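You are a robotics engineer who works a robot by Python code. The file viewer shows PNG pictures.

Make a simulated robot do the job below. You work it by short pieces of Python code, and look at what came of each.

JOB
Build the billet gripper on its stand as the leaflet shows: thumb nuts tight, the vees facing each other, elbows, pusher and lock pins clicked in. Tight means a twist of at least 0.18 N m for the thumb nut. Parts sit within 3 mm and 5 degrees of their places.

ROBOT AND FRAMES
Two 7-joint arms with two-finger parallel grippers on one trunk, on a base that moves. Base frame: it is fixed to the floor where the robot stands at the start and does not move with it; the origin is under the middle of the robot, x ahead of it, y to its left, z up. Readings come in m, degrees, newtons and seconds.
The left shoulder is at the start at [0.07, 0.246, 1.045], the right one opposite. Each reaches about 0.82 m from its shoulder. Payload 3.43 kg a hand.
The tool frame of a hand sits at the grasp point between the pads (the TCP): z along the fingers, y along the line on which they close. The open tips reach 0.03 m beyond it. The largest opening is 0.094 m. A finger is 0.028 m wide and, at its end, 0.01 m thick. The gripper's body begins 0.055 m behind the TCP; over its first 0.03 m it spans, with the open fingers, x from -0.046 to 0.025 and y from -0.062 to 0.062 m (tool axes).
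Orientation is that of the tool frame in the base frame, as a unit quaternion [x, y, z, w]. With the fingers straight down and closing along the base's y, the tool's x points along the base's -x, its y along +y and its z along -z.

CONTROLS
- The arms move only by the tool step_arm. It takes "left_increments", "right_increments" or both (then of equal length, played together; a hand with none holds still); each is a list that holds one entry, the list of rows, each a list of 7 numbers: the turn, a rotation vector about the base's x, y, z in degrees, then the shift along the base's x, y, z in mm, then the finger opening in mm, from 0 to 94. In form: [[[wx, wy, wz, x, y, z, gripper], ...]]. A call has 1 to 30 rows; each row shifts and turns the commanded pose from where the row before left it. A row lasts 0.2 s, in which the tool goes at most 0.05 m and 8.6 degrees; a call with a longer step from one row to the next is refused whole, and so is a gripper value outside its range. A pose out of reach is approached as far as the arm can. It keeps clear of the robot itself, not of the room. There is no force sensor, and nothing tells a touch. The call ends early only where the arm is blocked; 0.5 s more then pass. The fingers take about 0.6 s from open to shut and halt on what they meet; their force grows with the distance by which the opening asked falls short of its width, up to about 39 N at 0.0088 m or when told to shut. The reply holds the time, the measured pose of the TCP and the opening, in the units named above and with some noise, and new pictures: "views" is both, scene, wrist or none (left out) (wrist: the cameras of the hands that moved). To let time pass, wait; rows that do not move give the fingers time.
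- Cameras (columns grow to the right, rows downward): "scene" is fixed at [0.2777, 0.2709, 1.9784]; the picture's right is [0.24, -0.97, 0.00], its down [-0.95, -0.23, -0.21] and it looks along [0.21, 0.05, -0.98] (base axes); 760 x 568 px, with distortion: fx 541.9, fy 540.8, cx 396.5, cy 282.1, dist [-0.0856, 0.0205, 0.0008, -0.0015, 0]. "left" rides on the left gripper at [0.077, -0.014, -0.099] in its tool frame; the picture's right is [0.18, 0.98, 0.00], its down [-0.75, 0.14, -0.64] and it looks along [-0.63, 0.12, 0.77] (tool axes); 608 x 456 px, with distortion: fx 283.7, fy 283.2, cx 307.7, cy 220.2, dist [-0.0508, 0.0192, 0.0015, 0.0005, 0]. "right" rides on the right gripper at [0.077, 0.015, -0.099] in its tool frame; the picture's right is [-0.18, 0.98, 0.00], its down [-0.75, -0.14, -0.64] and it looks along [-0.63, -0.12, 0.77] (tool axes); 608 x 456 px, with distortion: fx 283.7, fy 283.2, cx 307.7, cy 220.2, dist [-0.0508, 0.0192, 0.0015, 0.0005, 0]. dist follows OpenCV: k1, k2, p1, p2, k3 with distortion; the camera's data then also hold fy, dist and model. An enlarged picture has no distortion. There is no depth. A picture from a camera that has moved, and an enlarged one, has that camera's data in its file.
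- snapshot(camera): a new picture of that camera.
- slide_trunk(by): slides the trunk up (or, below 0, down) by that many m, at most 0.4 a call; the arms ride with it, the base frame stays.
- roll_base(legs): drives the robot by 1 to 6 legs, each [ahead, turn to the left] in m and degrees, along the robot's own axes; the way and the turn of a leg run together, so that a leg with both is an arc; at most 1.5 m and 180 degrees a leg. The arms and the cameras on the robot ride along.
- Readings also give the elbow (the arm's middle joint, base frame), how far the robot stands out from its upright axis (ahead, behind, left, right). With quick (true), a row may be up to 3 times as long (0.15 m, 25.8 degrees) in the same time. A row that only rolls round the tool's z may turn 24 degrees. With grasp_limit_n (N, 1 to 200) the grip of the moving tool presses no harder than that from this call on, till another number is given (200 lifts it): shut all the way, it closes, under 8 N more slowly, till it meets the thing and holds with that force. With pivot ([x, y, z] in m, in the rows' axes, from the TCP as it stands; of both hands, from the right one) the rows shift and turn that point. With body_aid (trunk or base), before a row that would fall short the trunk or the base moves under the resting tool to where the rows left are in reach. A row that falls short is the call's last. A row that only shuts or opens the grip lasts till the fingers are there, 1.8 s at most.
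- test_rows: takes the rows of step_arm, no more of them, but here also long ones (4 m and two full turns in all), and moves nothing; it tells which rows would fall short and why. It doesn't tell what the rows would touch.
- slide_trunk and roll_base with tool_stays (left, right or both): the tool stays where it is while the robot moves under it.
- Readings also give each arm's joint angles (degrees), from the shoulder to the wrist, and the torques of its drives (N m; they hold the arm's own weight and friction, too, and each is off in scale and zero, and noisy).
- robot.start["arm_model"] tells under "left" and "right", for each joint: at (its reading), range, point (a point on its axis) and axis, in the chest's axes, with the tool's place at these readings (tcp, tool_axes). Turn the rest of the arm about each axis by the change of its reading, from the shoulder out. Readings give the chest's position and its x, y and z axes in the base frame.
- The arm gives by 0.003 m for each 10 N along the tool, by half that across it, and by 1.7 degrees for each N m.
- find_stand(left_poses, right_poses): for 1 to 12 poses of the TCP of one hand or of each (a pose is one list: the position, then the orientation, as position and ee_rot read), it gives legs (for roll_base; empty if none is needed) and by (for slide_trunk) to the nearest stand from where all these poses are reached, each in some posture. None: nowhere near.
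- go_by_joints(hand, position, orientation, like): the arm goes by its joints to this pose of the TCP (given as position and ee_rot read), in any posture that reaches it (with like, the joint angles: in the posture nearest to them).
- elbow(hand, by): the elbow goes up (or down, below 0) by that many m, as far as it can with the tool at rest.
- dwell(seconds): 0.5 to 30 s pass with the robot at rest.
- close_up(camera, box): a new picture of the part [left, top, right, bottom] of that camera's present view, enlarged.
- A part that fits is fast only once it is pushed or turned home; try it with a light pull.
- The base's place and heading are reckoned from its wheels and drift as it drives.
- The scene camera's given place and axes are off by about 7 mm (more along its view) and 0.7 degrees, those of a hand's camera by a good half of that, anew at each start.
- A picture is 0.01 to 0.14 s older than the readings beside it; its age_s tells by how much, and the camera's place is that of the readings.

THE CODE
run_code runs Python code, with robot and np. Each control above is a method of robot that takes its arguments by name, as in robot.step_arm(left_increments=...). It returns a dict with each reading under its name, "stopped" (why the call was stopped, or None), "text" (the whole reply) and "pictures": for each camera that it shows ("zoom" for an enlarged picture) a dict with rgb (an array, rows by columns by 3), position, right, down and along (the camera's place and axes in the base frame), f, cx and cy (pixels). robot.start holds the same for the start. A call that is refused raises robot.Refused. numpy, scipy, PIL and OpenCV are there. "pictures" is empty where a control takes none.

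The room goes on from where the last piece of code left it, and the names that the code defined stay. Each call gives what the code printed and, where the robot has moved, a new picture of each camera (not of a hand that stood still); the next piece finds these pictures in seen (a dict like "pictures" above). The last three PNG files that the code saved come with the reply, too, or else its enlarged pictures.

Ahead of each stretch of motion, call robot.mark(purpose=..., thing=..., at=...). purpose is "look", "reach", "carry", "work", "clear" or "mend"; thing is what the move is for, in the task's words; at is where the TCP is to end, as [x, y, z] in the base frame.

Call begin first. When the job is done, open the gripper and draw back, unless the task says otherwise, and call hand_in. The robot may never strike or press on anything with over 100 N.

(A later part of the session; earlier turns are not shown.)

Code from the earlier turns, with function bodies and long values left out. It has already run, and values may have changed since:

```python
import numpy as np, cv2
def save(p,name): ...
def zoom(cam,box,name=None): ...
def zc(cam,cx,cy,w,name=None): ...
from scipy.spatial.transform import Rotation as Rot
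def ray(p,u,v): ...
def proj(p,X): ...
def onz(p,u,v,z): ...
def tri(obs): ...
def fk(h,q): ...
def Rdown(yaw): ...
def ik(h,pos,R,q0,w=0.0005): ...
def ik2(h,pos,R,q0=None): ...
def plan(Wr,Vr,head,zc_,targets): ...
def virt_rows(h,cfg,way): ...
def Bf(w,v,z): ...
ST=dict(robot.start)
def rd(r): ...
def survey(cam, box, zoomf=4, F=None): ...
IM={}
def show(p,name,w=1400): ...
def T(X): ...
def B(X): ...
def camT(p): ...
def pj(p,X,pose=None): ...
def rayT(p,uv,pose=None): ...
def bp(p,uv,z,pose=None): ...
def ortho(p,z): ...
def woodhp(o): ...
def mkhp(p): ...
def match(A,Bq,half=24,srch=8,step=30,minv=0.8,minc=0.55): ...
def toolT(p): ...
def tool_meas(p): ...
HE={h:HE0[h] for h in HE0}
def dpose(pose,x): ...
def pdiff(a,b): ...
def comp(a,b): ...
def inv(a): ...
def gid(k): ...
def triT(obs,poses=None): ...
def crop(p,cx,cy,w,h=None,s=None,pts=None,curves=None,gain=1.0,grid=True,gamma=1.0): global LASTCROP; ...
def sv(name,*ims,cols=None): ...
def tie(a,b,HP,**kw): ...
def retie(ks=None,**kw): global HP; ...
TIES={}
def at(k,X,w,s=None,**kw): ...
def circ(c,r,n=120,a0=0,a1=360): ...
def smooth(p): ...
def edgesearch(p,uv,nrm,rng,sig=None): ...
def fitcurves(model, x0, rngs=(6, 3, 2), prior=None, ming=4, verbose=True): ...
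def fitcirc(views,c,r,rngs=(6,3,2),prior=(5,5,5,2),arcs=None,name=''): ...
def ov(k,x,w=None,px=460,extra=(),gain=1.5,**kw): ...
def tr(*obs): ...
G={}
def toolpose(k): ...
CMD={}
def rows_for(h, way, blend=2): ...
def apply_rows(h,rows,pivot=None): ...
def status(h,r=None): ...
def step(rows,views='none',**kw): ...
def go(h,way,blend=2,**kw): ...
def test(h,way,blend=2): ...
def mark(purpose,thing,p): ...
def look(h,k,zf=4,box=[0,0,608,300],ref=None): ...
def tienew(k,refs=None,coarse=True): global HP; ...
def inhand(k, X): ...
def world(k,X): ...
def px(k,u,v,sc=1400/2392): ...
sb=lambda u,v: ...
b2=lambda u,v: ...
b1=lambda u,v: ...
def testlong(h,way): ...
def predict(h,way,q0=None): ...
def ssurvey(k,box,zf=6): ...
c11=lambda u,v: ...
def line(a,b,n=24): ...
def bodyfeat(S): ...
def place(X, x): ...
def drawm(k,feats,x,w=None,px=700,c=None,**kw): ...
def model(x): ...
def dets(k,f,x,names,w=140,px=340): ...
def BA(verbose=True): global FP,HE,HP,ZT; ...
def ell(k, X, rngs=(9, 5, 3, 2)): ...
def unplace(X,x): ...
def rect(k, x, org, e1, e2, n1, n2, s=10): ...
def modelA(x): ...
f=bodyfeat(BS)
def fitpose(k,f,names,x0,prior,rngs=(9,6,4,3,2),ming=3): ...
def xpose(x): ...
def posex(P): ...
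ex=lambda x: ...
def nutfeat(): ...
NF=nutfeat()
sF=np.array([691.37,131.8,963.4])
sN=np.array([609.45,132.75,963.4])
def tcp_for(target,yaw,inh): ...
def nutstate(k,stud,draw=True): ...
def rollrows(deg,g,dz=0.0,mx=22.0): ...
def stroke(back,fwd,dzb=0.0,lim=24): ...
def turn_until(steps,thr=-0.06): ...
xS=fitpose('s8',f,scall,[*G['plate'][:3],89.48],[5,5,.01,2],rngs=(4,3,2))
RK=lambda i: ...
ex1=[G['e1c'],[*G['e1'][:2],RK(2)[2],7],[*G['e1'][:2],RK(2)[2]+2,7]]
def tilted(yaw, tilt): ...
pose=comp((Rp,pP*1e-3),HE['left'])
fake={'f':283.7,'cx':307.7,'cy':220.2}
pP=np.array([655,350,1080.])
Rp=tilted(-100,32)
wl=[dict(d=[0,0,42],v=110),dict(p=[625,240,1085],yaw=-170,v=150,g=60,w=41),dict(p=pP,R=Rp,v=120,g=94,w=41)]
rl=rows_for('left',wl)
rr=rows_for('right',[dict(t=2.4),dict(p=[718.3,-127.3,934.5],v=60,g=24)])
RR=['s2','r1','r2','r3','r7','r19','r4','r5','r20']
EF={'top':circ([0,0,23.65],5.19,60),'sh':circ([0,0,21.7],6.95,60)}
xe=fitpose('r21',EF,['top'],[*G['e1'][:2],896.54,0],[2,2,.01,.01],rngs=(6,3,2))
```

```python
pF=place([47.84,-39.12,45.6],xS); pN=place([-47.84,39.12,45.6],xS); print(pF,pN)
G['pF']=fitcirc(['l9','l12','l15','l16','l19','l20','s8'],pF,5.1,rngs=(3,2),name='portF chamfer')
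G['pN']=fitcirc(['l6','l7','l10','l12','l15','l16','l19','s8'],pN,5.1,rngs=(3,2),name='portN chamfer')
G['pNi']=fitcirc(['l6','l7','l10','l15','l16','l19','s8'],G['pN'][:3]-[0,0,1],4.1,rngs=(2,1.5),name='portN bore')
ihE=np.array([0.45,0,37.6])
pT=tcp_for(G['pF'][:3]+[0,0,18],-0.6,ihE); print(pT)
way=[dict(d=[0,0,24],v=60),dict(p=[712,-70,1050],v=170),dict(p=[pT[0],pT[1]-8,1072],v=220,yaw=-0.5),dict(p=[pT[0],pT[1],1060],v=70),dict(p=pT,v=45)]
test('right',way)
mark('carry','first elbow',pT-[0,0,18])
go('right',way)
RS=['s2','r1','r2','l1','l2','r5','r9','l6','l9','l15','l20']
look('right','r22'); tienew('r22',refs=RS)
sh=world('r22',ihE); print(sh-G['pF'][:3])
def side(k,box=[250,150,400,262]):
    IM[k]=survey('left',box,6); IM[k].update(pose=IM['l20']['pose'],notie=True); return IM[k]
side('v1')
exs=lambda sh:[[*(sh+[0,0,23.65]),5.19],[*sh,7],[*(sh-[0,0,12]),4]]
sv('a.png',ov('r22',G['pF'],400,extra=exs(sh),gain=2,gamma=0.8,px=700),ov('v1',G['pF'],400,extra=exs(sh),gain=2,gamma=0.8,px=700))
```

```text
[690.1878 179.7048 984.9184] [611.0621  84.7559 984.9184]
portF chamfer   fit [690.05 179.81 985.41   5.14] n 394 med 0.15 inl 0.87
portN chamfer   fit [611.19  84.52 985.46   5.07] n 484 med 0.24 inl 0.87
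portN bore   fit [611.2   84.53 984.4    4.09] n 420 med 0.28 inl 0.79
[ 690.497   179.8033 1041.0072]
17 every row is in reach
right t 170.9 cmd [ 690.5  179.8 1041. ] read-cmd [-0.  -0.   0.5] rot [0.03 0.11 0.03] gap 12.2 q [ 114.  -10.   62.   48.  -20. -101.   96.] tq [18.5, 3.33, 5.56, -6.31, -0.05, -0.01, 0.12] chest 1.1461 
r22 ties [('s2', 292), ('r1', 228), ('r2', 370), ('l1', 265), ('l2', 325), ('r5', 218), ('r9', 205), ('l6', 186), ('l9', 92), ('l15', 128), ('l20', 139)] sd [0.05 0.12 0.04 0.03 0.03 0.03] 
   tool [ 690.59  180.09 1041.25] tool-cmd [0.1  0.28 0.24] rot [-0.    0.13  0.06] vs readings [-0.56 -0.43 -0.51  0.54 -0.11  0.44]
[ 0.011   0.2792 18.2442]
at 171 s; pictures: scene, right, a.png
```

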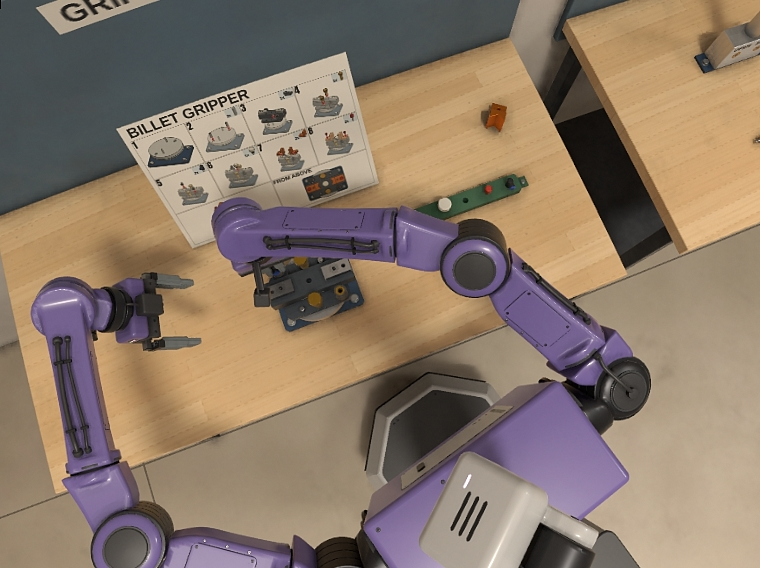

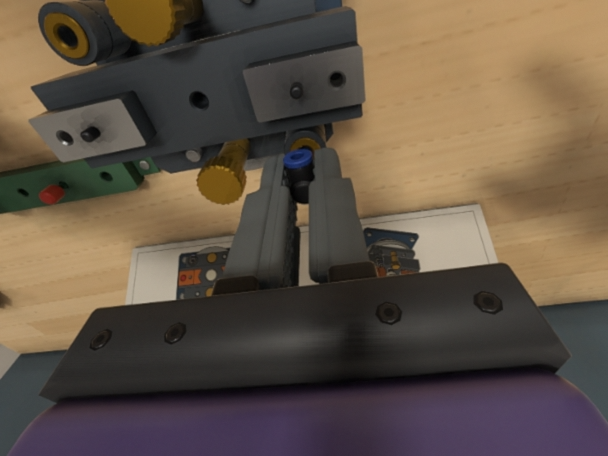

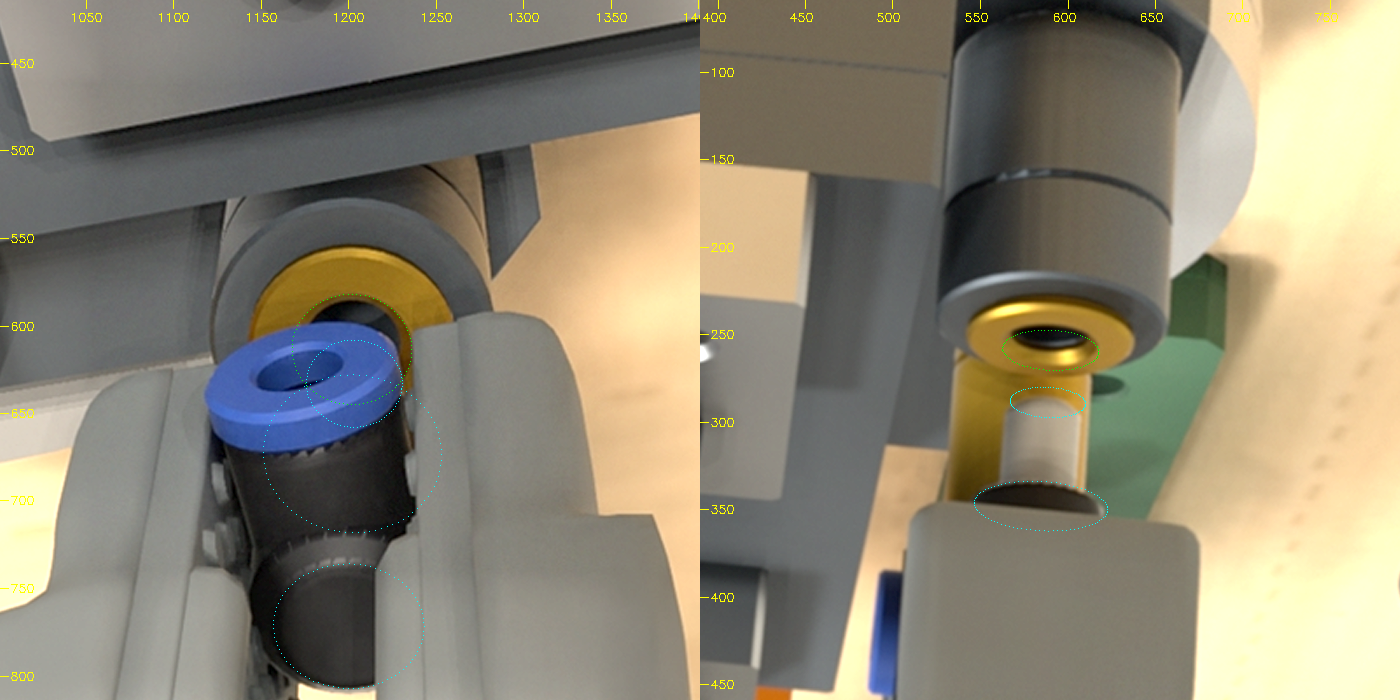

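```python
tq0=np.array(ST['right_joint torques'])
go('right',[dict(d=[0.35,-0.3,-5],v=20),dict(d=[0,0,-14.2],v=16)],blend=1)
print((np.array(ST['right_joint torques'])-tq0).round(2))
look('right','r23'); tienew('r23',refs=RS)
sh=world('r23',ihE); print(sh-G['pF'][:3]); side('v2')
sv('a.png',ov('r23',G['pF'],400,extra=exs(sh)[:2],gain=2,gamma=0.8,px=700),ov('v2',G['pF'],300,extra=exs(sh)[:2],gain=2,gamma=0.8,px=700))
```

```text
right t 172.7 cmd [ 690.8  179.5 1021.8] read-cmd [ 0.8 -0.3  1.2] rot [0.18 0.18 0.03] gap 12.2 q [113. -10.  61.  50. -21. -98.  95.] tq [18.22, 4.06, 4.67, -5.46, -0.41, -0.19, 0.1] chest 1.1468 
[-0.28  0.73 -0.89  0.85 -0.36 -0.18 -0.02]
r23 ties [('s2', 247), ('r1', 198), ('r2', 312), ('l1', 235), ('l2', 287), ('r5', 201), ('r9', 188), ('l6', 164), ('l9', 88), ('l15', 117), ('l20', 126)] sd [0.05 0.13 0.05 0.03 0.03 0.04] 
   tool [ 690.98  179.6  1022.62] tool-cmd [0.13 0.1  0.82] rot [0.08 0.18 0.03] vs readings [-0.24 -0.08 -0.65  0.46  0.19  0.2 ]
[ 0.3684 -0.1469 -0.3826]
at 173 s; pictures: scene, right, a.png
```

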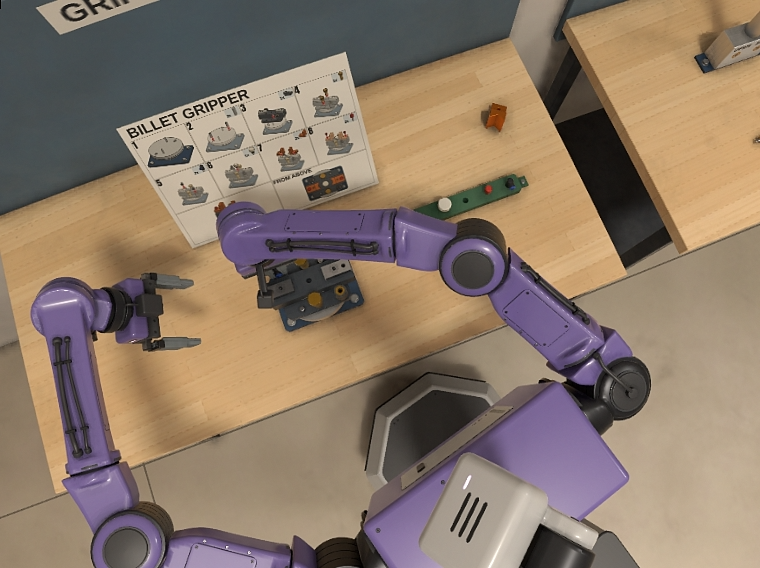

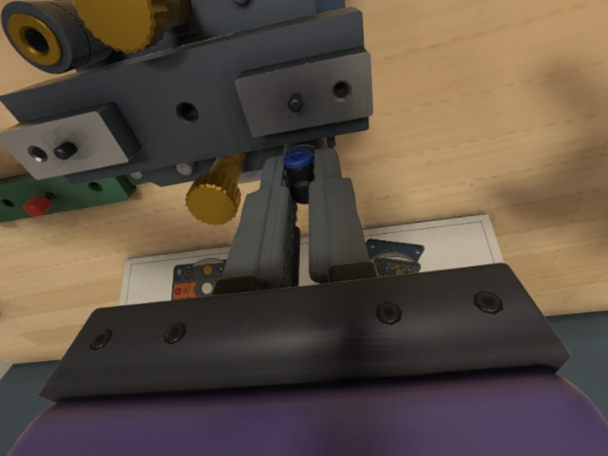

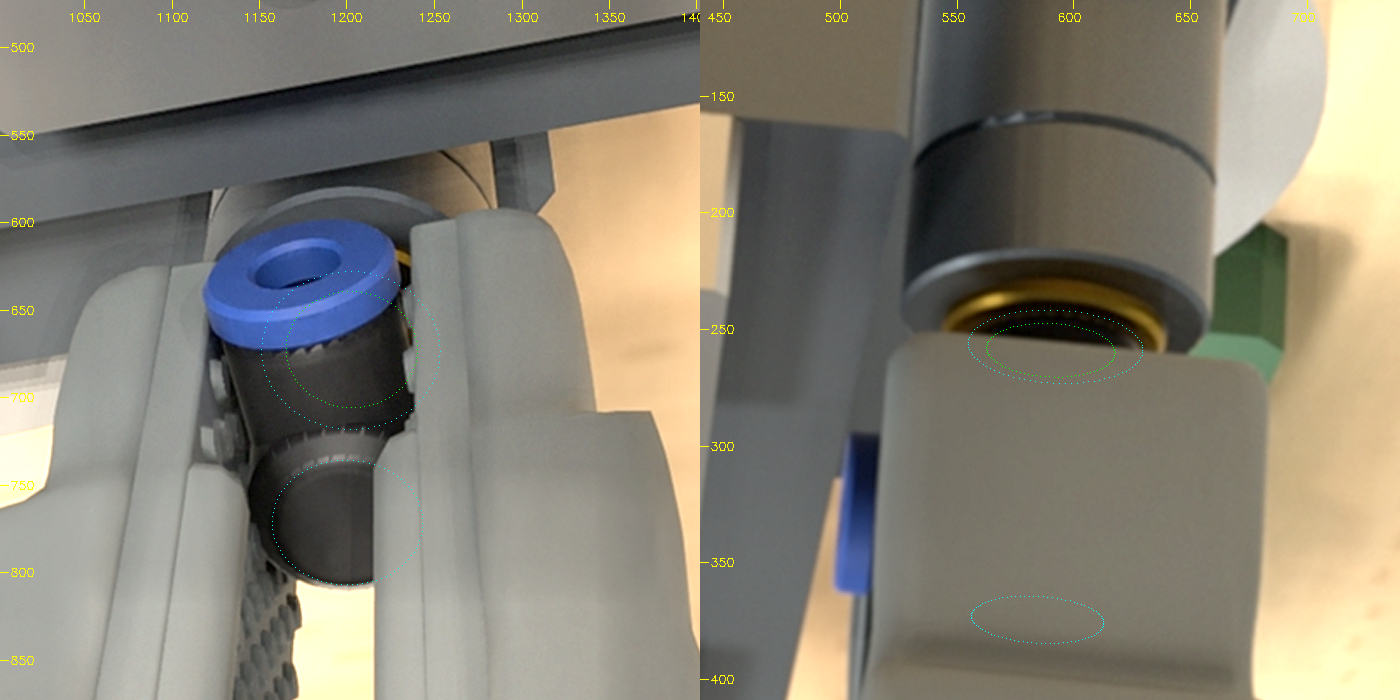

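```python
def quick(k,ih,target,tq=None):
    look('right',k); tienew(k,refs=RS); sh=world(k,ih); print('   part by hand',(sh-target).round(2), '' if tq is None else (np.array(ST['right_joint torques'])-tq).round(2)); return sh
mark('work','first elbow',CMD['right']['p'])
go('right',[dict(d=[0,0,-3.5],v=12)],blend=0); quick('r24',ihE,G['pF'][:3],tq0); side('v3')
go('right',[dict(d=[0,0,6.5],v=16)],blend=0); sh=quick('r25',ihE,G['pF'][:3],tq0); side('v4')
sv('a.png',*[ov(k,G['pF'],200,gain=2,gamma=0.8,px=450) for k in ['v2','v3','v4']],*[ov(k,G['pF'],400,extra=exs(world(k,ihE))[:1],gain=2,gamma=0.8,px=450) for k in ['r23','r24','r25']],cols=3)
```

```text
right t 173.3 cmd [ 690.8  179.5 1018.3] read-cmd [ 0.8 -0.3  4.7] rot [ 0.18  0.18 -0.08] gap 12.2 q [113. -10.  61.  49. -21. -98.  95.] tq [14.65, 2.95, 2.95, -4.86, -0.38, -0.3, 0.13] chest 1.1479 
r24 ties [('s2', 233), ('r1', 195), ('r2', 302), ('l1', 227), ('l2', 277), ('r5', 197), ('r9', 186), ('l6', 165), ('l9', 74), ('l15', 112), ('l20', 120)] sd [0.05 0.13 0.05 0.03 0.03 0.04] 
   tool [ 690.94  179.59 1022.63] tool-cmd [0.09 0.09 4.33] rot [0.18 0.14 0.06] vs readings [ 0.89 -0.53  0.74  0.43  0.17  0.2 ]
   part by hand [ 0.35 -0.1  -0.37] [-3.85 -0.38 -2.61  1.45 -0.33 -0.29  0.01]
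right t 174.2 cmd [ 690.8  179.5 1024.8] read-cmd [ 0.8 -0.  -1.7] rot [ 0.07  0.22 -0.08] gap 12.2 q [113. -10.  61.  49. -21. -98.  95.] tq [21.21, 4.15, 5.56, -7.59, -0.42, -0.16, 0.13] chest 1.1458 
r25 ties [('s2', 253), ('r1', 198), ('r2', 310), ('l1', 234), ('l2', 288), ('r5', 200), ('r9', 193), ('l6', 166), ('l9', 88), ('l15', 119), ('l20', 127)] sd [0.05 0.13 0.05 0.03 0.03 0.04] 
   tool [ 690.93  179.85 1022.76] tool-cmd [ 0.08  0.34 -2.05] rot [0.02 0.28 0.04] vs readings [ 0.44  0.16  0.72 -0.08 -0.37 -0.48]
   part by hand [ 0.24  0.05 -0.24] [ 2.71  0.82  0.   -1.28 -0.37 -0.15  0.01]
at 174 s; pictures: scene, a.png
```

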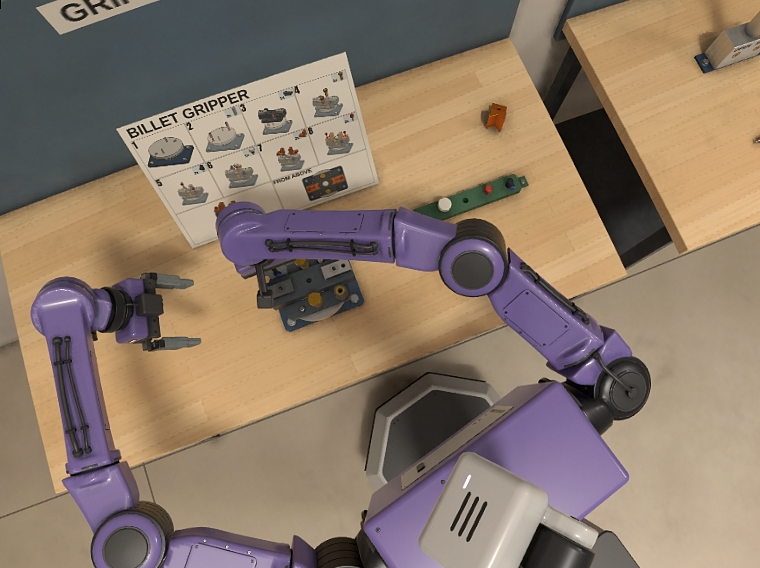

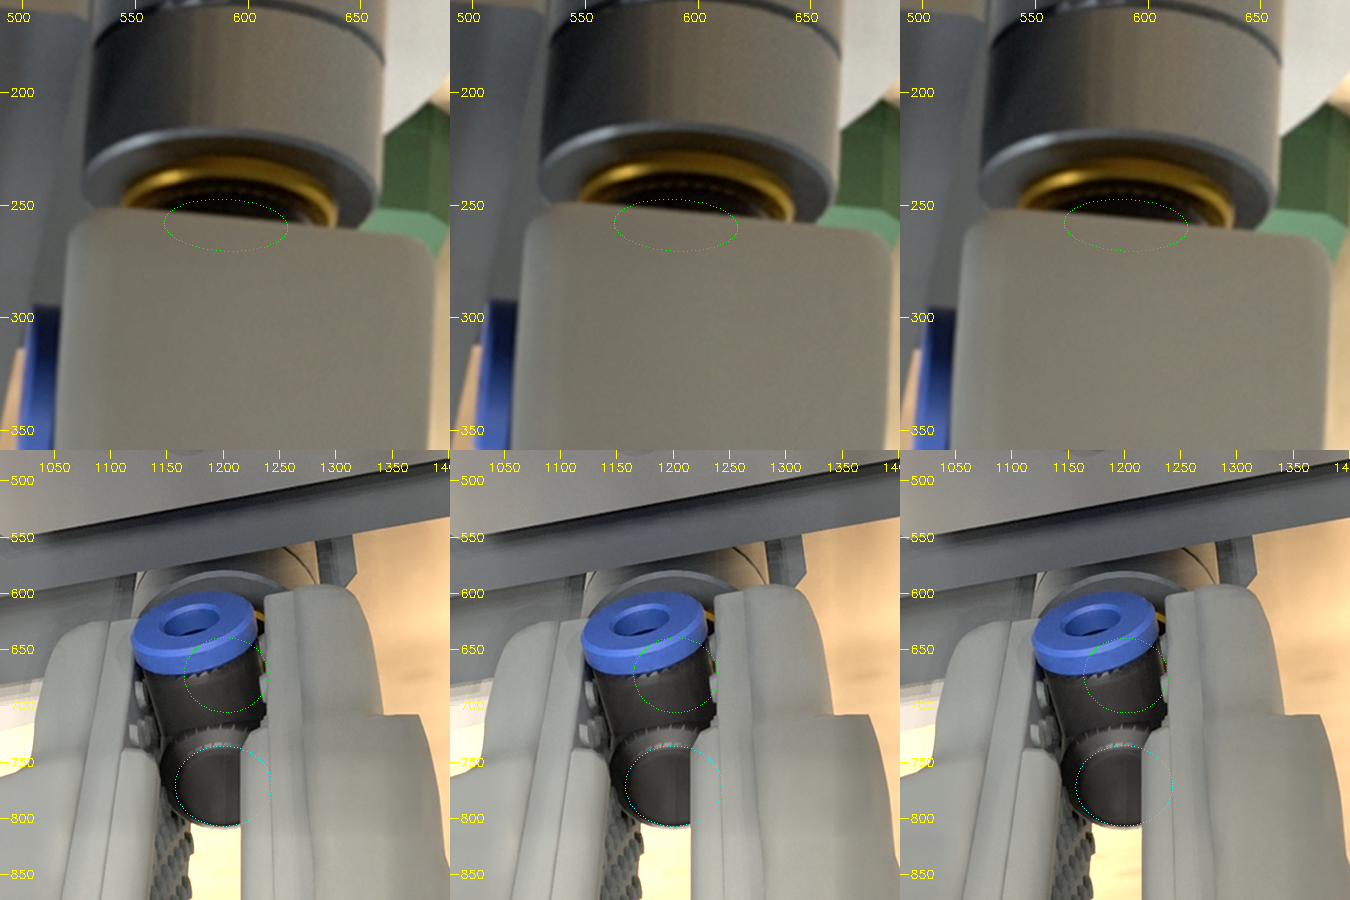

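```python
G['e2']=fitcirc(['r1','r2','r7','r19','s3_rack'],RK(6)+[0,0,23.7],5.19,rngs=(3,2,1.5),name='e2top')
mark('clear','first elbow',CMD['right']['p']+[0,0,36])
step({'right':[[0,0,0,0,0,0,24]]})
mark('reach','second elbow',[715.4,-328.5,934.5])
way=[dict(d=[0,0,36],v=110),dict(p=[700,0,1058],v=230),dict(p=[714,-310,1005],v=230),dict(p=[716,-328.6,980],v=120),dict(p=[716,-328.6,934],v=65)]
test('right',way); go('right',way)
RR2=['s2','r1','r2','r7','r19','r13','r15','s3_rack','s4_body']
look('right','r26'); tienew('r26',refs=RR2)
G['e2']=fitcirc(['r1','r2','r7','r19','s3_rack','r26'],G['e2'][:3],5.19,rngs=(3,2,1.5),name='e2top')
print(inhand('r26',G['e2'][:3]))
sv('a.png',ov('r26',G['e2'],400,gain=2.5,gamma=0.8,px=600))
```

```text
e2top   fit [ 715.33 -328.43  920.09    5.21] n 272 med 0.23 inl 0.85
right t 174.9 cmd [ 690.8  179.5 1024.8] read-cmd [ 1.1  1.3 -0.3] rot [-0.18 -0.18 -0.08] gap 24.3 q [113. -11.  61.  49. -21. -99.  95.] tq [19.47, 2.95, 5.65, -5.78, -0.09, 0.02, 0.2] chest 1.1461 
20 every row is in reach
right t 179.3 cmd [ 716.  -328.6  934. ] read-cmd [ 0.5 -0.5 -0.6] rot [-0.14 -0.08 -0.08] gap 24.3 q [130.  77.  41. 104. -55. -95.  66.] tq [11.16, -7.27, 9.33, -2.06, -0.17, 0.07, 0.11] chest 1.1453 
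r26 ties [('s2', 49), ('r1', 97), ('r2', 118), ('r7', 51), ('r19', 44), ('r13', 45), ('r15', 6), ('s3_rack', 57), ('s4_body', 23)] sd [0.16 0.29 0.14 0.04 0.06 0.05] 
   tool [ 715.46 -328.67  933.69] tool-cmd [-0.54 -0.07 -0.31] rot [-0.06 -0.1   0.04] vs readings [ 0.84 -1.08  1.27  0.14  0.27  0.02]
e2top   fit [ 715.26 -328.44  920.1     5.19] n 323 med 0.28 inl 0.81
[ 0.2287  0.2461 13.5905]
at 179 s; pictures: scene, right, a.png
```

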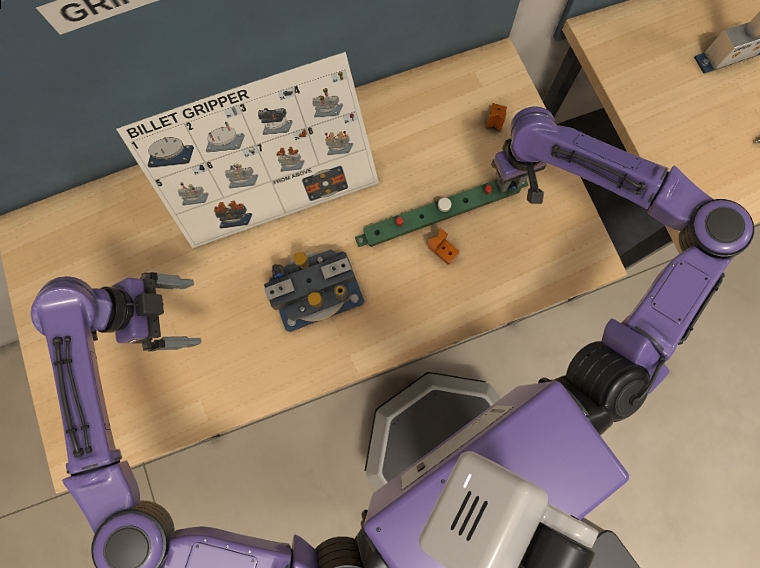

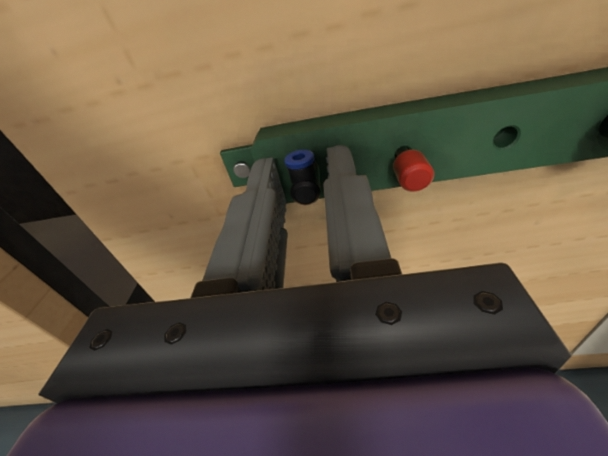

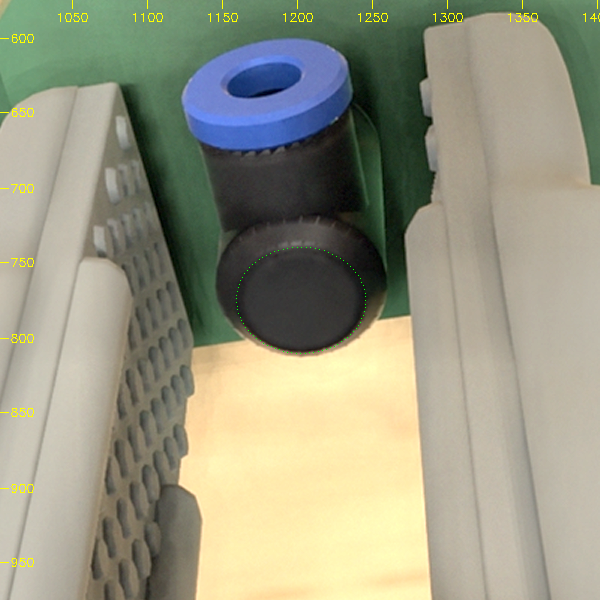

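```python
step({'right':[[0,0,0,0,0,0,0]]})
look('right','r27'); tienew('r27',refs=RR2+['r26'])
xe=fitpose('r27',EF,['top'],[*G['e2'][:2],896.45,0],[2,2,.01,.01],rngs=(6,3,2)); ihE=inhand('r27',xe[:3]); print(ihE); ihE[1]=0
pT=tcp_for(G['pN'][:3]+[0,0,17],-0.6,ihE); print(pT)
way=[dict(d=[0,0,24],v=60),dict(p=[695,-260,1025],v=170),dict(p=[pT[0]+2,pT[1]-10,1058],v=220,yaw=-0.55),dict(p=[pT[0]+0.4,pT[1],1052],v=60),dict(p=pT+[0.4,0,0],v=40)]
test('right',way)
mark('carry','second elbow',pT-[0,0,17])
go('right',way)
look('right','r28'); tienew('r28',refs=RS)
sh=world('r28',ihE); print(sh-G['pN'][:3]); side('v5'); ssurvey('s9',[255,235,380,330])
sv('a.png',ov('r28',G['pN'],400,extra=exs(sh),gain=2,gamma=0.8,px=600),ov('v5',G['pN'],300,extra=exs(sh),gain=2,gamma=0.8,px=600))
```

```text
right t 179.9 cmd [ 716.  -328.6  934. ] read-cmd [-0.4 -1.   0.5] rot [-0.14 -0.08 -0.08] gap 12.5 q [130.  77.  41. 104. -55. -95.  66.] tq [12.19, -7.46, 9.63, -2.44, -0.06, -0.05, 0.16] chest 1.1453 
r27 ties [('s2', 48), ('r1', 101), ('r2', 121), ('r7', 56), ('r19', 55), ('r13', 45), ('r15', 6), ('s3_rack', 58), ('s4_body', 24), ('r26', 154)] sd [0.13 0.23 0.12 0.03 0.05 0.04] 
   tool [ 715.61 -328.64  934.17] tool-cmd [-0.39 -0.04  0.17] rot [-0.06 -0.09  0.04] vs readings [ 1.28 -0.68  1.16  0.57  0.85  0.03]
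   fit [ 715.96 -328.97  896.45   -0.  ] n 45 med 0.14 inl 0.84
[-0.2898 -0.2869 37.7159]
[ 610.8968   84.5237 1040.1763]
18 every row is in reach
right t 184.0 cmd [ 611.3   84.5 1040.2] read-cmd [-0.4 -1.7  0.8] rot [-0.14 -0.08 -0.03] gap 12.5 q [128.  13.  62.  94. -28. -88. 106.] tq [15.54, 3.12, 7.47, -5.52, -0.15, 0.07, 0.13] chest 1.1455 
r28 ties [('s2', 334), ('r1', 310), ('r2', 413), ('l1', 119), ('l2', 120), ('r5', 172), ('r9', 204), ('l6', 111), ('l9', 161), ('l15', 55), ('l20', 148)] sd [0.04 0.07 0.03 0.02 0.02 0.02] 
   tool [ 610.13   83.42 1042.07] tool-cmd [-1.17 -1.1   1.89] rot [-0.06 -0.04  0.07] vs readings [1.03 0.64 1.75 0.19 0.91 0.75]
[-0.74   -1.1422 18.8927]
at 184 s; pictures: scene, right, a.png
```

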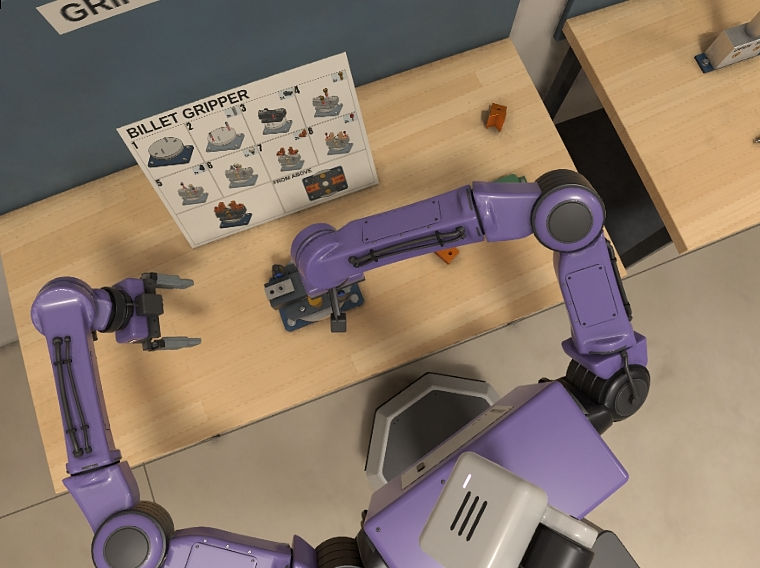

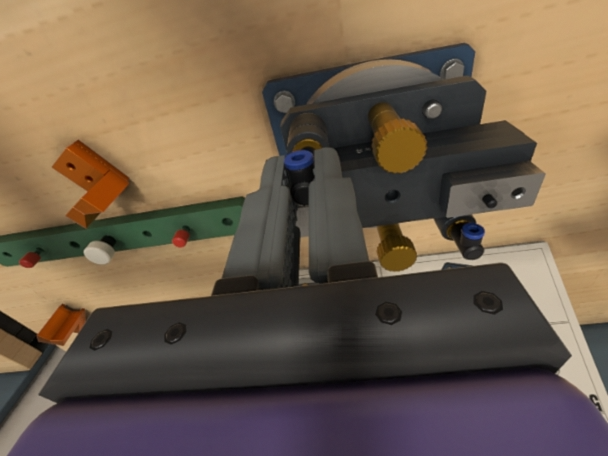

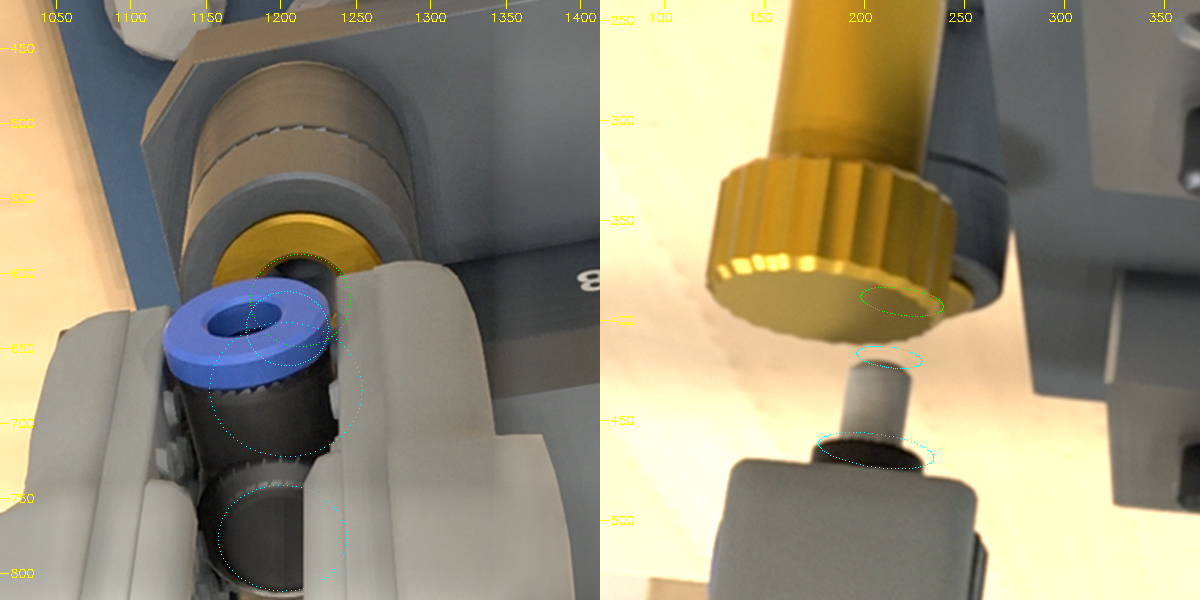

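```python
NW={n+s:place(NF[n],[*st[:2],951.5,0]) for s,st in [('F',sF+[0.15,0.1,0]),('N',sN+[0.15,0.1,0])] for n in ['top']}
def regside(k,names=('ch+','cl+','cr+','co+','ci+','cl-','cr-','co-','ci-','bar+','bar-'),rngs=(6,4,3,2)):
    p0=IM['l20']['pose']
    x=fitcurves(lambda x:[(IM[k],dpose(p0,x),place(f[n],xS)*1e-3) for n in names],np.zeros(6),rngs=rngs,prior=[1.5,1.5,1.5,.7,.3,.7],ming=3)
    IM[k]['pose']=dpose(p0,x)
regside('v5')
def lin(a,b): return line(a,b,14)
def sil(p,x,r,h0,h1):  # the two silhouette lines of an upright cylinder of the part
    R,t=xpose(x); a=t*1000+R@[0,0,h0]; b=t*1000+R@[0,0,h1]; n=np.cross(b-a,a-p['pose'][1]*1000); n/=np.linalg.norm(n)
    return [lin(a+s*r*n,b+s*r*n) for s in(-1,1)]
def emodel(x):
    xx=[x[0],x[1],x[2],0,0,x[3]]
    return [(IM['r28'],None,place(circ([0,0,23.65],5.19,40,60,300),xx)*1e-3)]+[(IM['v5'],None,L*1e-3) for L in sil(IM['v5'],xx,4.0,-9,-2)]+[(IM['v5'],None,place(circ([0,0,0],7,30,40,140),xx)*1e-3)]
xe=fitcurves(emodel,[*sh+[-0.7,0,0],0],rngs=(5,3,2),prior=[2,.3,1,3]); xx=[*xe[:3],0,0,xe[3]]
print('shoulder',xe[:3]-G['pN'][:3],'tip',place([0,0,-11],xx)-G['pN'][:3])
cs=lambda k:[pj(IM[k],X) for p_,_,X in emodel(xe) if p_ is IM[k]]
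sv('a.png',drawm('v5',f,xS,px=700),at('v5',xe[:3]*1e-3,120,s=5.0,curves=cs('v5'),gain=2),at('r28',(xe[:3]+[0,0,15])*1e-3,300,s=2.0,curves=cs('r28'),gain=2.5))
```

```text
fit [ 0.14 -6.82 -0.74 -0.32  1.44  1.05] n 242 med 0.19 inl 0.93
   fit [ 609.48   83.37 1005.45   -0.37] n 85 med 0.25 inl 0.75
shoulder [-1.7104 -1.1513 19.9846] tip [-1.6394 -1.1513  8.9849]
at 184 s; pictures: none, as the robot has not moved
```

View /workdir/runs/start0/a.png

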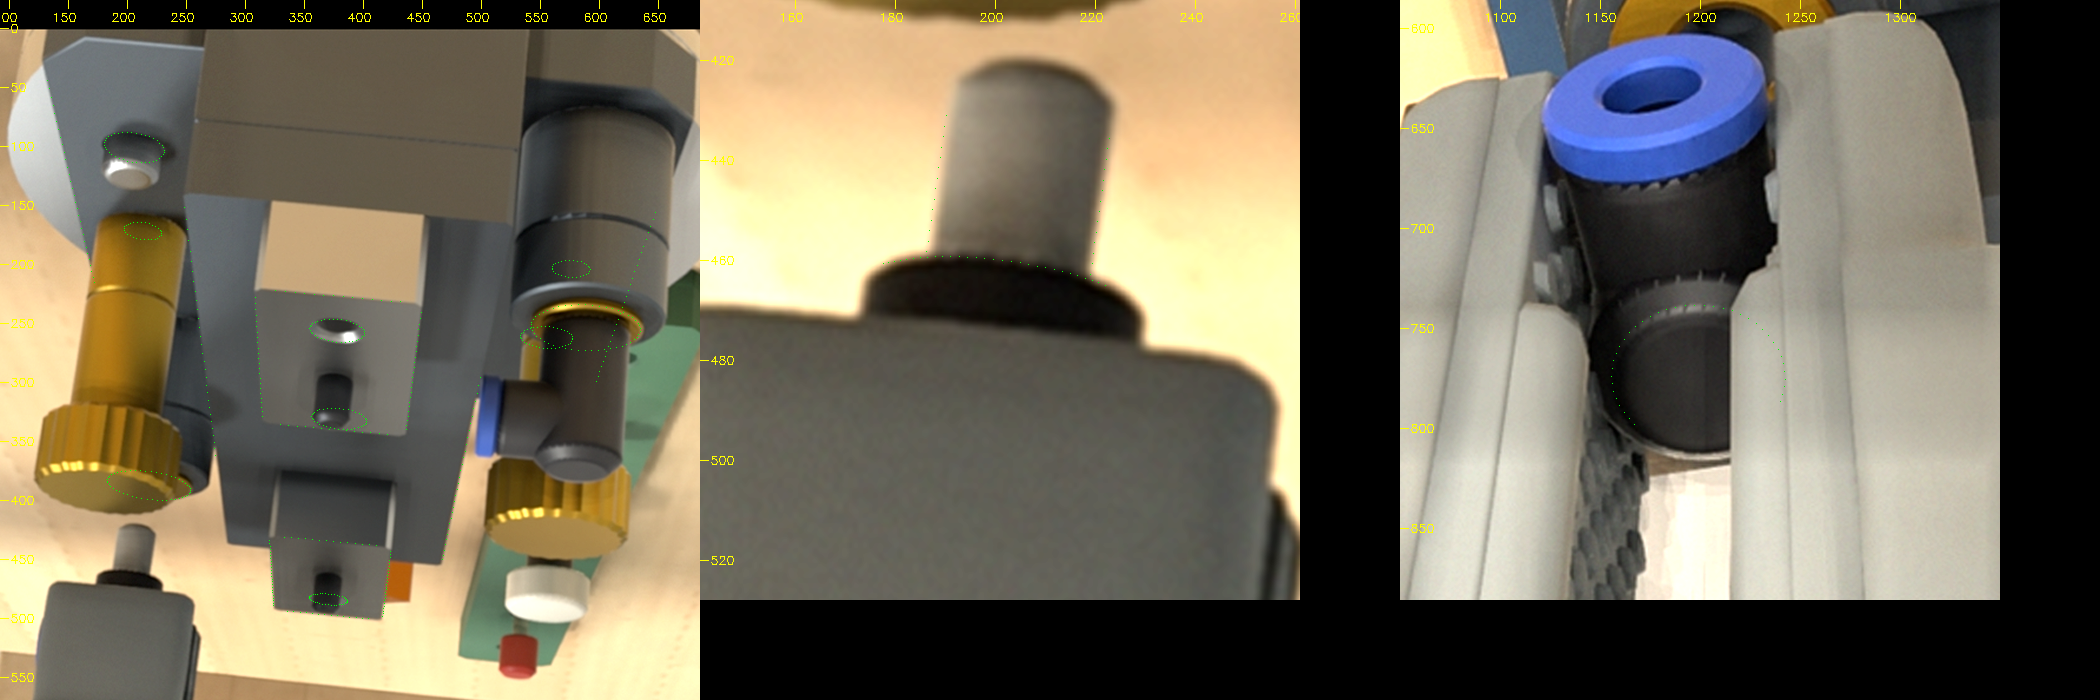

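```python
RL=['s2','r1','r2','l1','l2','r9','l9','l6','l12','r16','l20']
def side(k,box=[250,150,400,262]):
    look('left','lx'); IM['lx']['pose']=IM['l20']['pose']; tienew('lx',refs=RL,coarse=False)
    for ab in [ab for ab in TIES if 'lx' in ab]: TIES.pop(ab)
    IM['lx']['notie']=True
    IM[k]=survey('left',box,6); IM[k].update(pose=IM['lx']['pose'],notie=True); print('   left cam moved',pdiff(IM['lx']['pose'],IM['l20']['pose']).round(2)); return IM[k]
side('v5')
def emodel(x):
    xx=[x[0],x[1],x[2],0,0,x[3]]
    return [(IM['r28'],None,place(circ([0,0,23.65],5.19,40,60,300),xx)*1e-3)]+[(IM['v5'],None,L*1e-3) for L in sil(IM['v5'],xx,x[4],-9,-2)]+[(IM['v5'],None,place(circ([0,0,0],7,30,40,140),xx)*1e-3)]
xe=fitcurves(emodel,[*sh+[-0.7,0,0],0,3.9],rngs=(5,3,2),prior=[2,.3,1,3,1]); xx=[*xe[:3],0,0,xe[3]]
print('shoulder',xe[:3]-G['pN'][:3],'tip',place([0,0,-11],xx)-G['pN'][:3])
sv('b.png',drawm('v5',f,xS,px=700),at('v5',xe[:3]*1e-3,120,s=5.0,curves=cs('v5'),gain=2))
```

```text
lx ties [('s2', 469), ('r1', 122), ('r2', 226), ('l1', 159), ('l2', 192), ('r9', 157), ('l9', 160), ('l6', 177), ('l12', 151), ('r16', 142), ('l20', 501)] sd [0.05 0.06 0.04 0.03 0.02 0.02] 
   tool [ 655.13  352.47 1079.85] tool-cmd [ 0.13  2.47 -0.15] rot [-0.06  0.03 -0.09] vs readings [ 0.19 -0.14 -1.46  0.05  0.63 -0.56]
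   left cam moved [-0.35 -0.2  -0.23  0.37 -0.1   0.36]
   fit [ 609.78   83.23 1005.71   -1.21    3.83] n 85 med 0.19 inl 0.85
shoulder [-1.4052 -1.2916 20.2455] tip [-1.1725 -1.2916  9.248 ]
at 184 s; pictures: b.png
```

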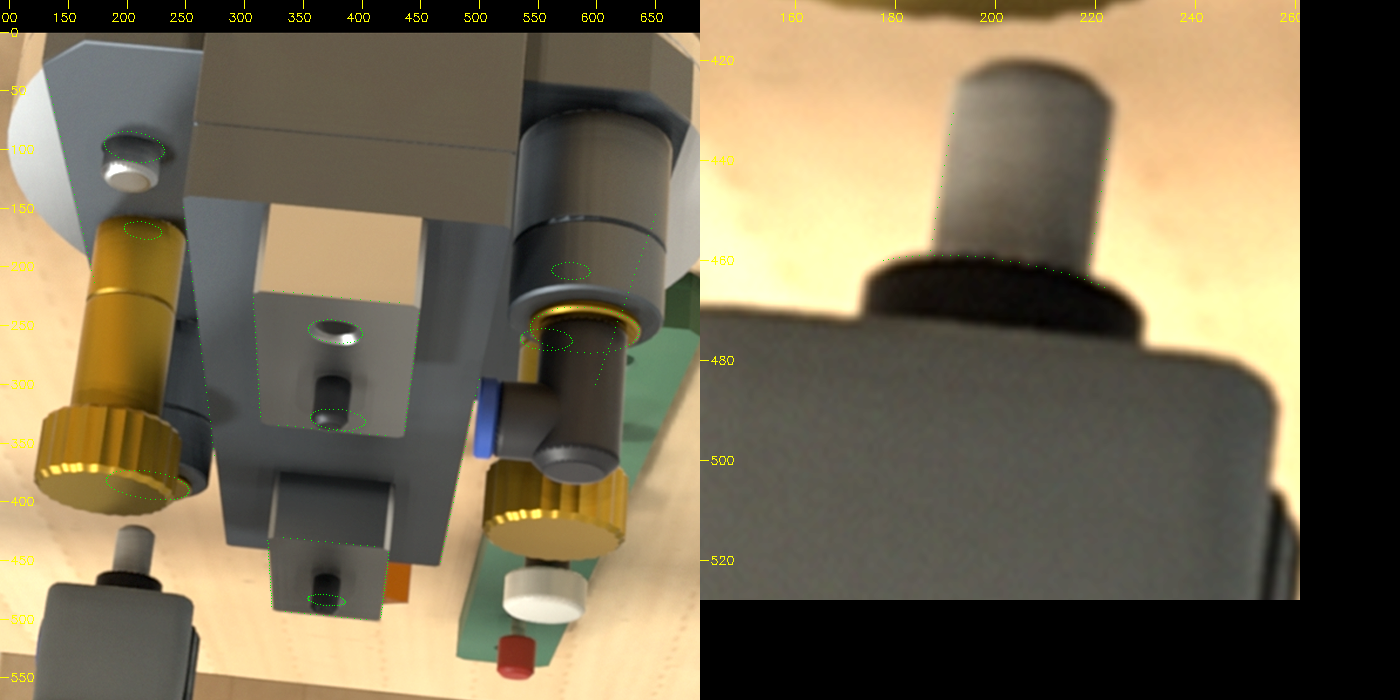

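```python
tq0=np.array(ST['right_joint torques']); ihE=inhand('r28',xe[:3]-[0,0,0.5]); ihE[1]=0; print(ihE)
go('right',[dict(d=[1.25,1.2,-5],v=20),dict(d=[0,0,-8],v=16)],blend=1)
sh=quick('r29',ihE,G['pN'][:3],tq0)
sv('a.png',ov('r29',G['pN'],400,extra=exs(sh)[:2],gain=2,gamma=0.8,px=600))
```

```text
[ 0.3736  0.     36.8628]
right t 185.3 cmd [ 612.5   85.7 1027.2] read-cmd [-0.2  0.3  4.2] rot [ 0.   -0.    0.08] gap 12.5 q [127.  12.  62.  94. -29. -86. 106.] tq [13.04, 2.26, 5.64, -4.58, -0.26, 0.15, 0.11] chest 1.1445 
r29 ties [('s2', 291), ('r1', 269), ('r2', 361), ('l1', 102), ('l2', 103), ('r5', 157), ('r9', 179), ('l6', 94), ('l9', 148), ('l15', 45), ('l20', 126)] sd [0.04 0.08 0.04 0.02 0.02 0.02] 
   tool [ 611.96   85.47 1031.49] tool-cmd [-0.59 -0.25  4.31] rot [ 0.02 -0.16  0.06] vs readings [ 0.59 -1.17 -0.49  0.1  -0.55  0.46]
   part by hand [0.5  0.97 9.17] [-2.5  -0.86 -1.83  0.94 -0.11  0.08 -0.02]
at 185 s; pictures: scene, right, a.png
```

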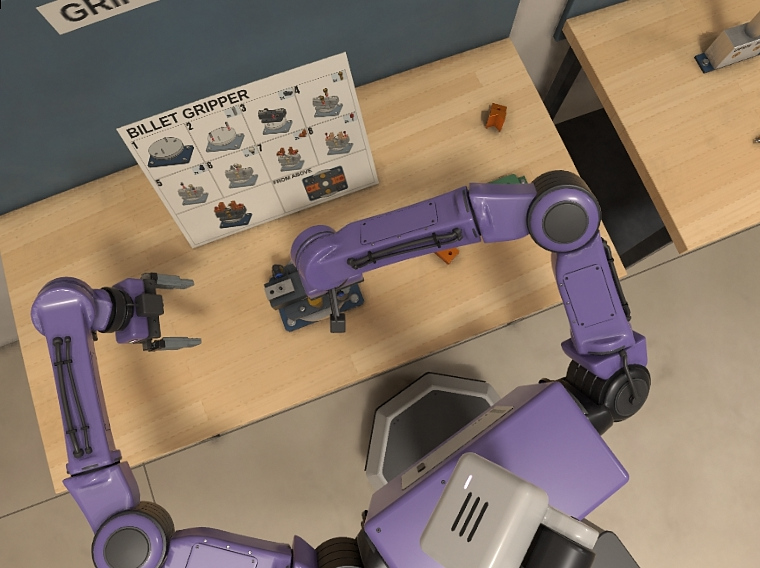

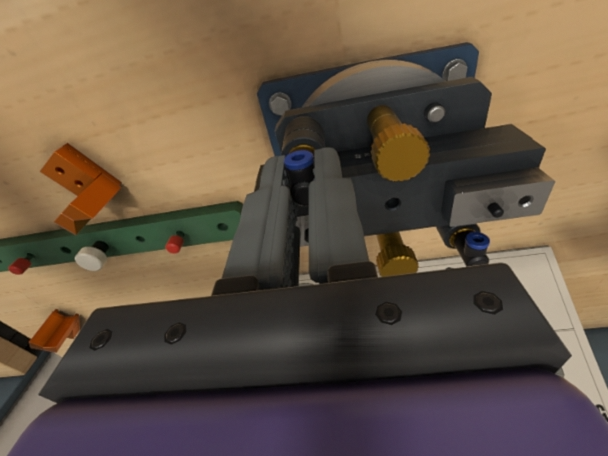

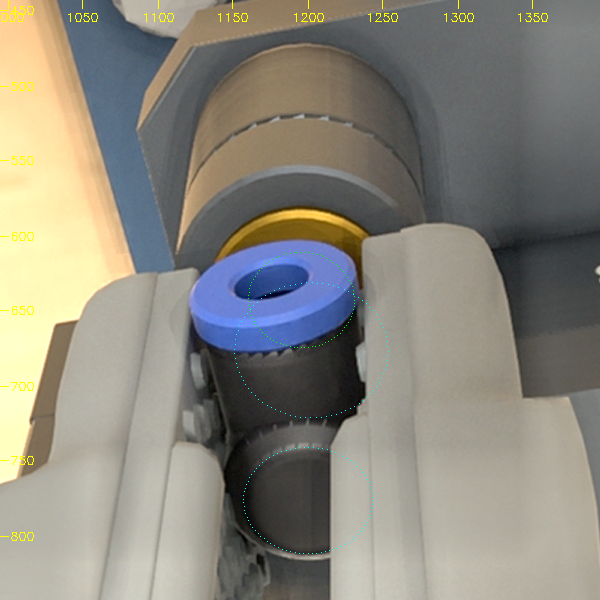

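```python
go('right',[dict(d=[-0.5,-1.1,0.5],t=0.4)],blend=0)
sh=quick('r30',ihE,G['pN'][:3],tq0)
sv('a.png',ov('r30',G['pN'],400,extra=exs(sh)[:2],gain=2,gamma=0.8,px=600))
```

```text
right t 185.9 cmd [ 612.    84.6 1027.7] read-cmd [0.2 0.6 0.1] rot [-0.22  0.07 -0.03] gap 12.5 q [126.  12.  62.  94. -29. -86. 105.] tq [15.81, 3.38, 7.27, -6.18, -0.41, 0.03, 0.11] chest 1.1442 
r30 ties [('s2', 276), ('r1', 256), ('r2', 340), ('l1', 87), ('l2', 84), ('r5', 146), ('r9', 173), ('l6', 85), ('l9', 147), ('l15', 39), ('l20', 124)] sd [0.04 0.08 0.04 0.02 0.03 0.02] 
   tool [ 611.83   84.91 1028.55] tool-cmd [-0.21  0.29  0.88] rot [-0.15  0.07  0.08] vs readings [ 1.08 -0.8   0.66  0.36 -0.1   0.28]
   part by hand [0.23 0.29 6.23] [ 0.27  0.26 -0.2  -0.66 -0.26 -0.04 -0.02]
at 186 s; pictures: scene, right, a.png
```

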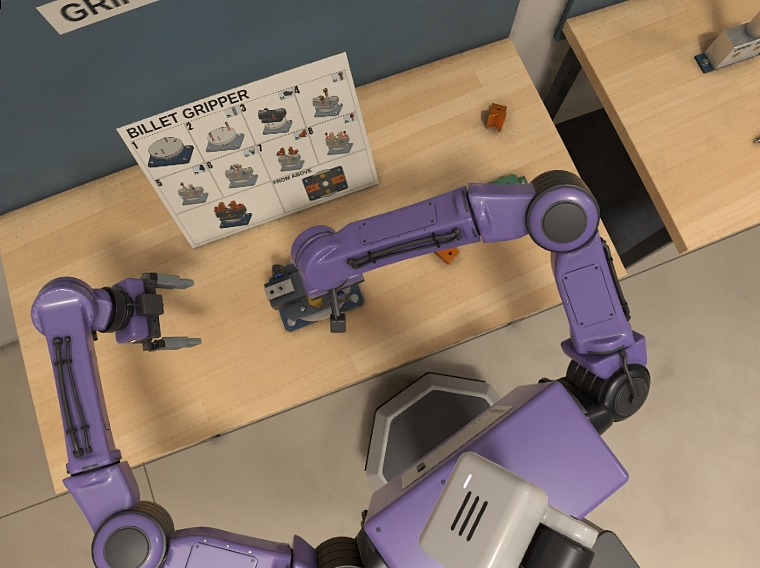

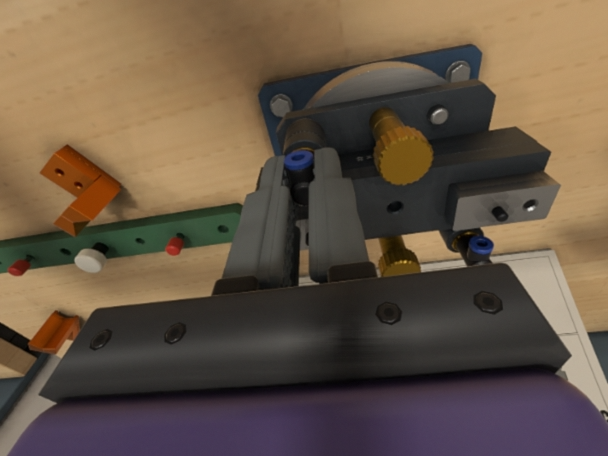

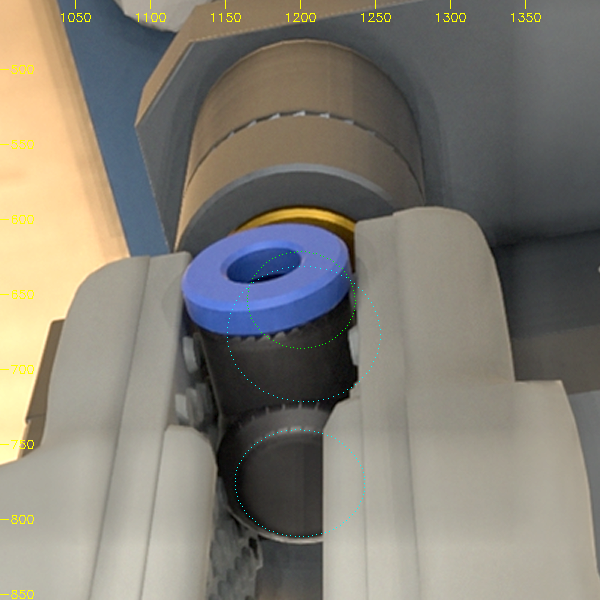

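```python
mark('work','second elbow',CMD['right']['p']-[0,0,6.5])
go('right',[dict(d=[0,-0.1,-10.2],v=14)],blend=0); sh=quick('r31',ihE,G['pN'][:3],tq0)
lag=toolpose('r31')[1][2]*1000-CMD['right']['p'][2]
if sh[2]-G['pN'][2]<0.6:
    go('right',[dict(d=[0,0,lag+2.0],v=16)],blend=0); sh=quick('r32',ihE,G['pN'][:3],tq0)
    sv('a.png',*[ov(k,G['pN'],400,extra=exs(world(k,ihE))[:1],gain=2,gamma=0.8,px=450) for k in ['r31','r32']],cols=3)
```

```text
right t 187.2 cmd [ 612.    84.5 1017.5] read-cmd [-0.9  0.1  4.7] rot [-0.03 -0.11 -0.14] gap 12.5 q [125.  13.  62.  94. -30. -85. 106.] tq [10.64, 1.23, 4.35, -3.21, -0.22, 0.0, 0.14] chest 1.144 
r31 ties [('s2', 255), ('r1', 234), ('r2', 313), ('l1', 73), ('l2', 75), ('r5', 131), ('r9', 165), ('l6', 81), ('l9', 131), ('l15', 34), ('l20', 110)] sd [0.05 0.09 0.04 0.02 0.03 0.02] 
   tool [ 611.42   84.61 1022.3 ] tool-cmd [-0.63  0.08  4.82] rot [-0.02 -0.15 -0.02] vs readings [0.49 0.39 0.22 0.39 0.53 0.09]
   part by hand [-0.05  0.08 -0.03] [-4.9  -1.89 -3.12  2.31 -0.07 -0.07  0.01]
right t 188.3 cmd [ 612.    84.5 1024.3] read-cmd [-0.7  0.1 -2.1] rot [-0.07  0.14  0.08] gap 12.5 q [126.  13.  62.  94. -30. -85. 106.] tq [16.76, 2.75, 8.15, -5.92, -0.32, 0.07, 0.11] chest 1.1445 
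r32 ties [('s2', 248), ('r1', 224), ('r2', 306), ('l1', 73), ('l2', 70), ('r5', 133), ('r9', 160), ('l6', 67), ('l9', 131), ('l15', 31), ('l20', 107)] sd [0.05 0.09 0.04 0.02 0.03 0.02] 
   tool [ 611.5    84.66 1022.31] tool-cmd [-0.55  0.14 -1.99] rot [-0.12  0.03  0.05] vs readings [-0.29 -0.24  0.01  0.66  0.73  0.16]
   part by hand [-0.08  0.07 -0.01] [ 1.22 -0.37  0.68 -0.4  -0.17  0.   -0.02]
at 188 s; pictures: scene, right, a.png
```

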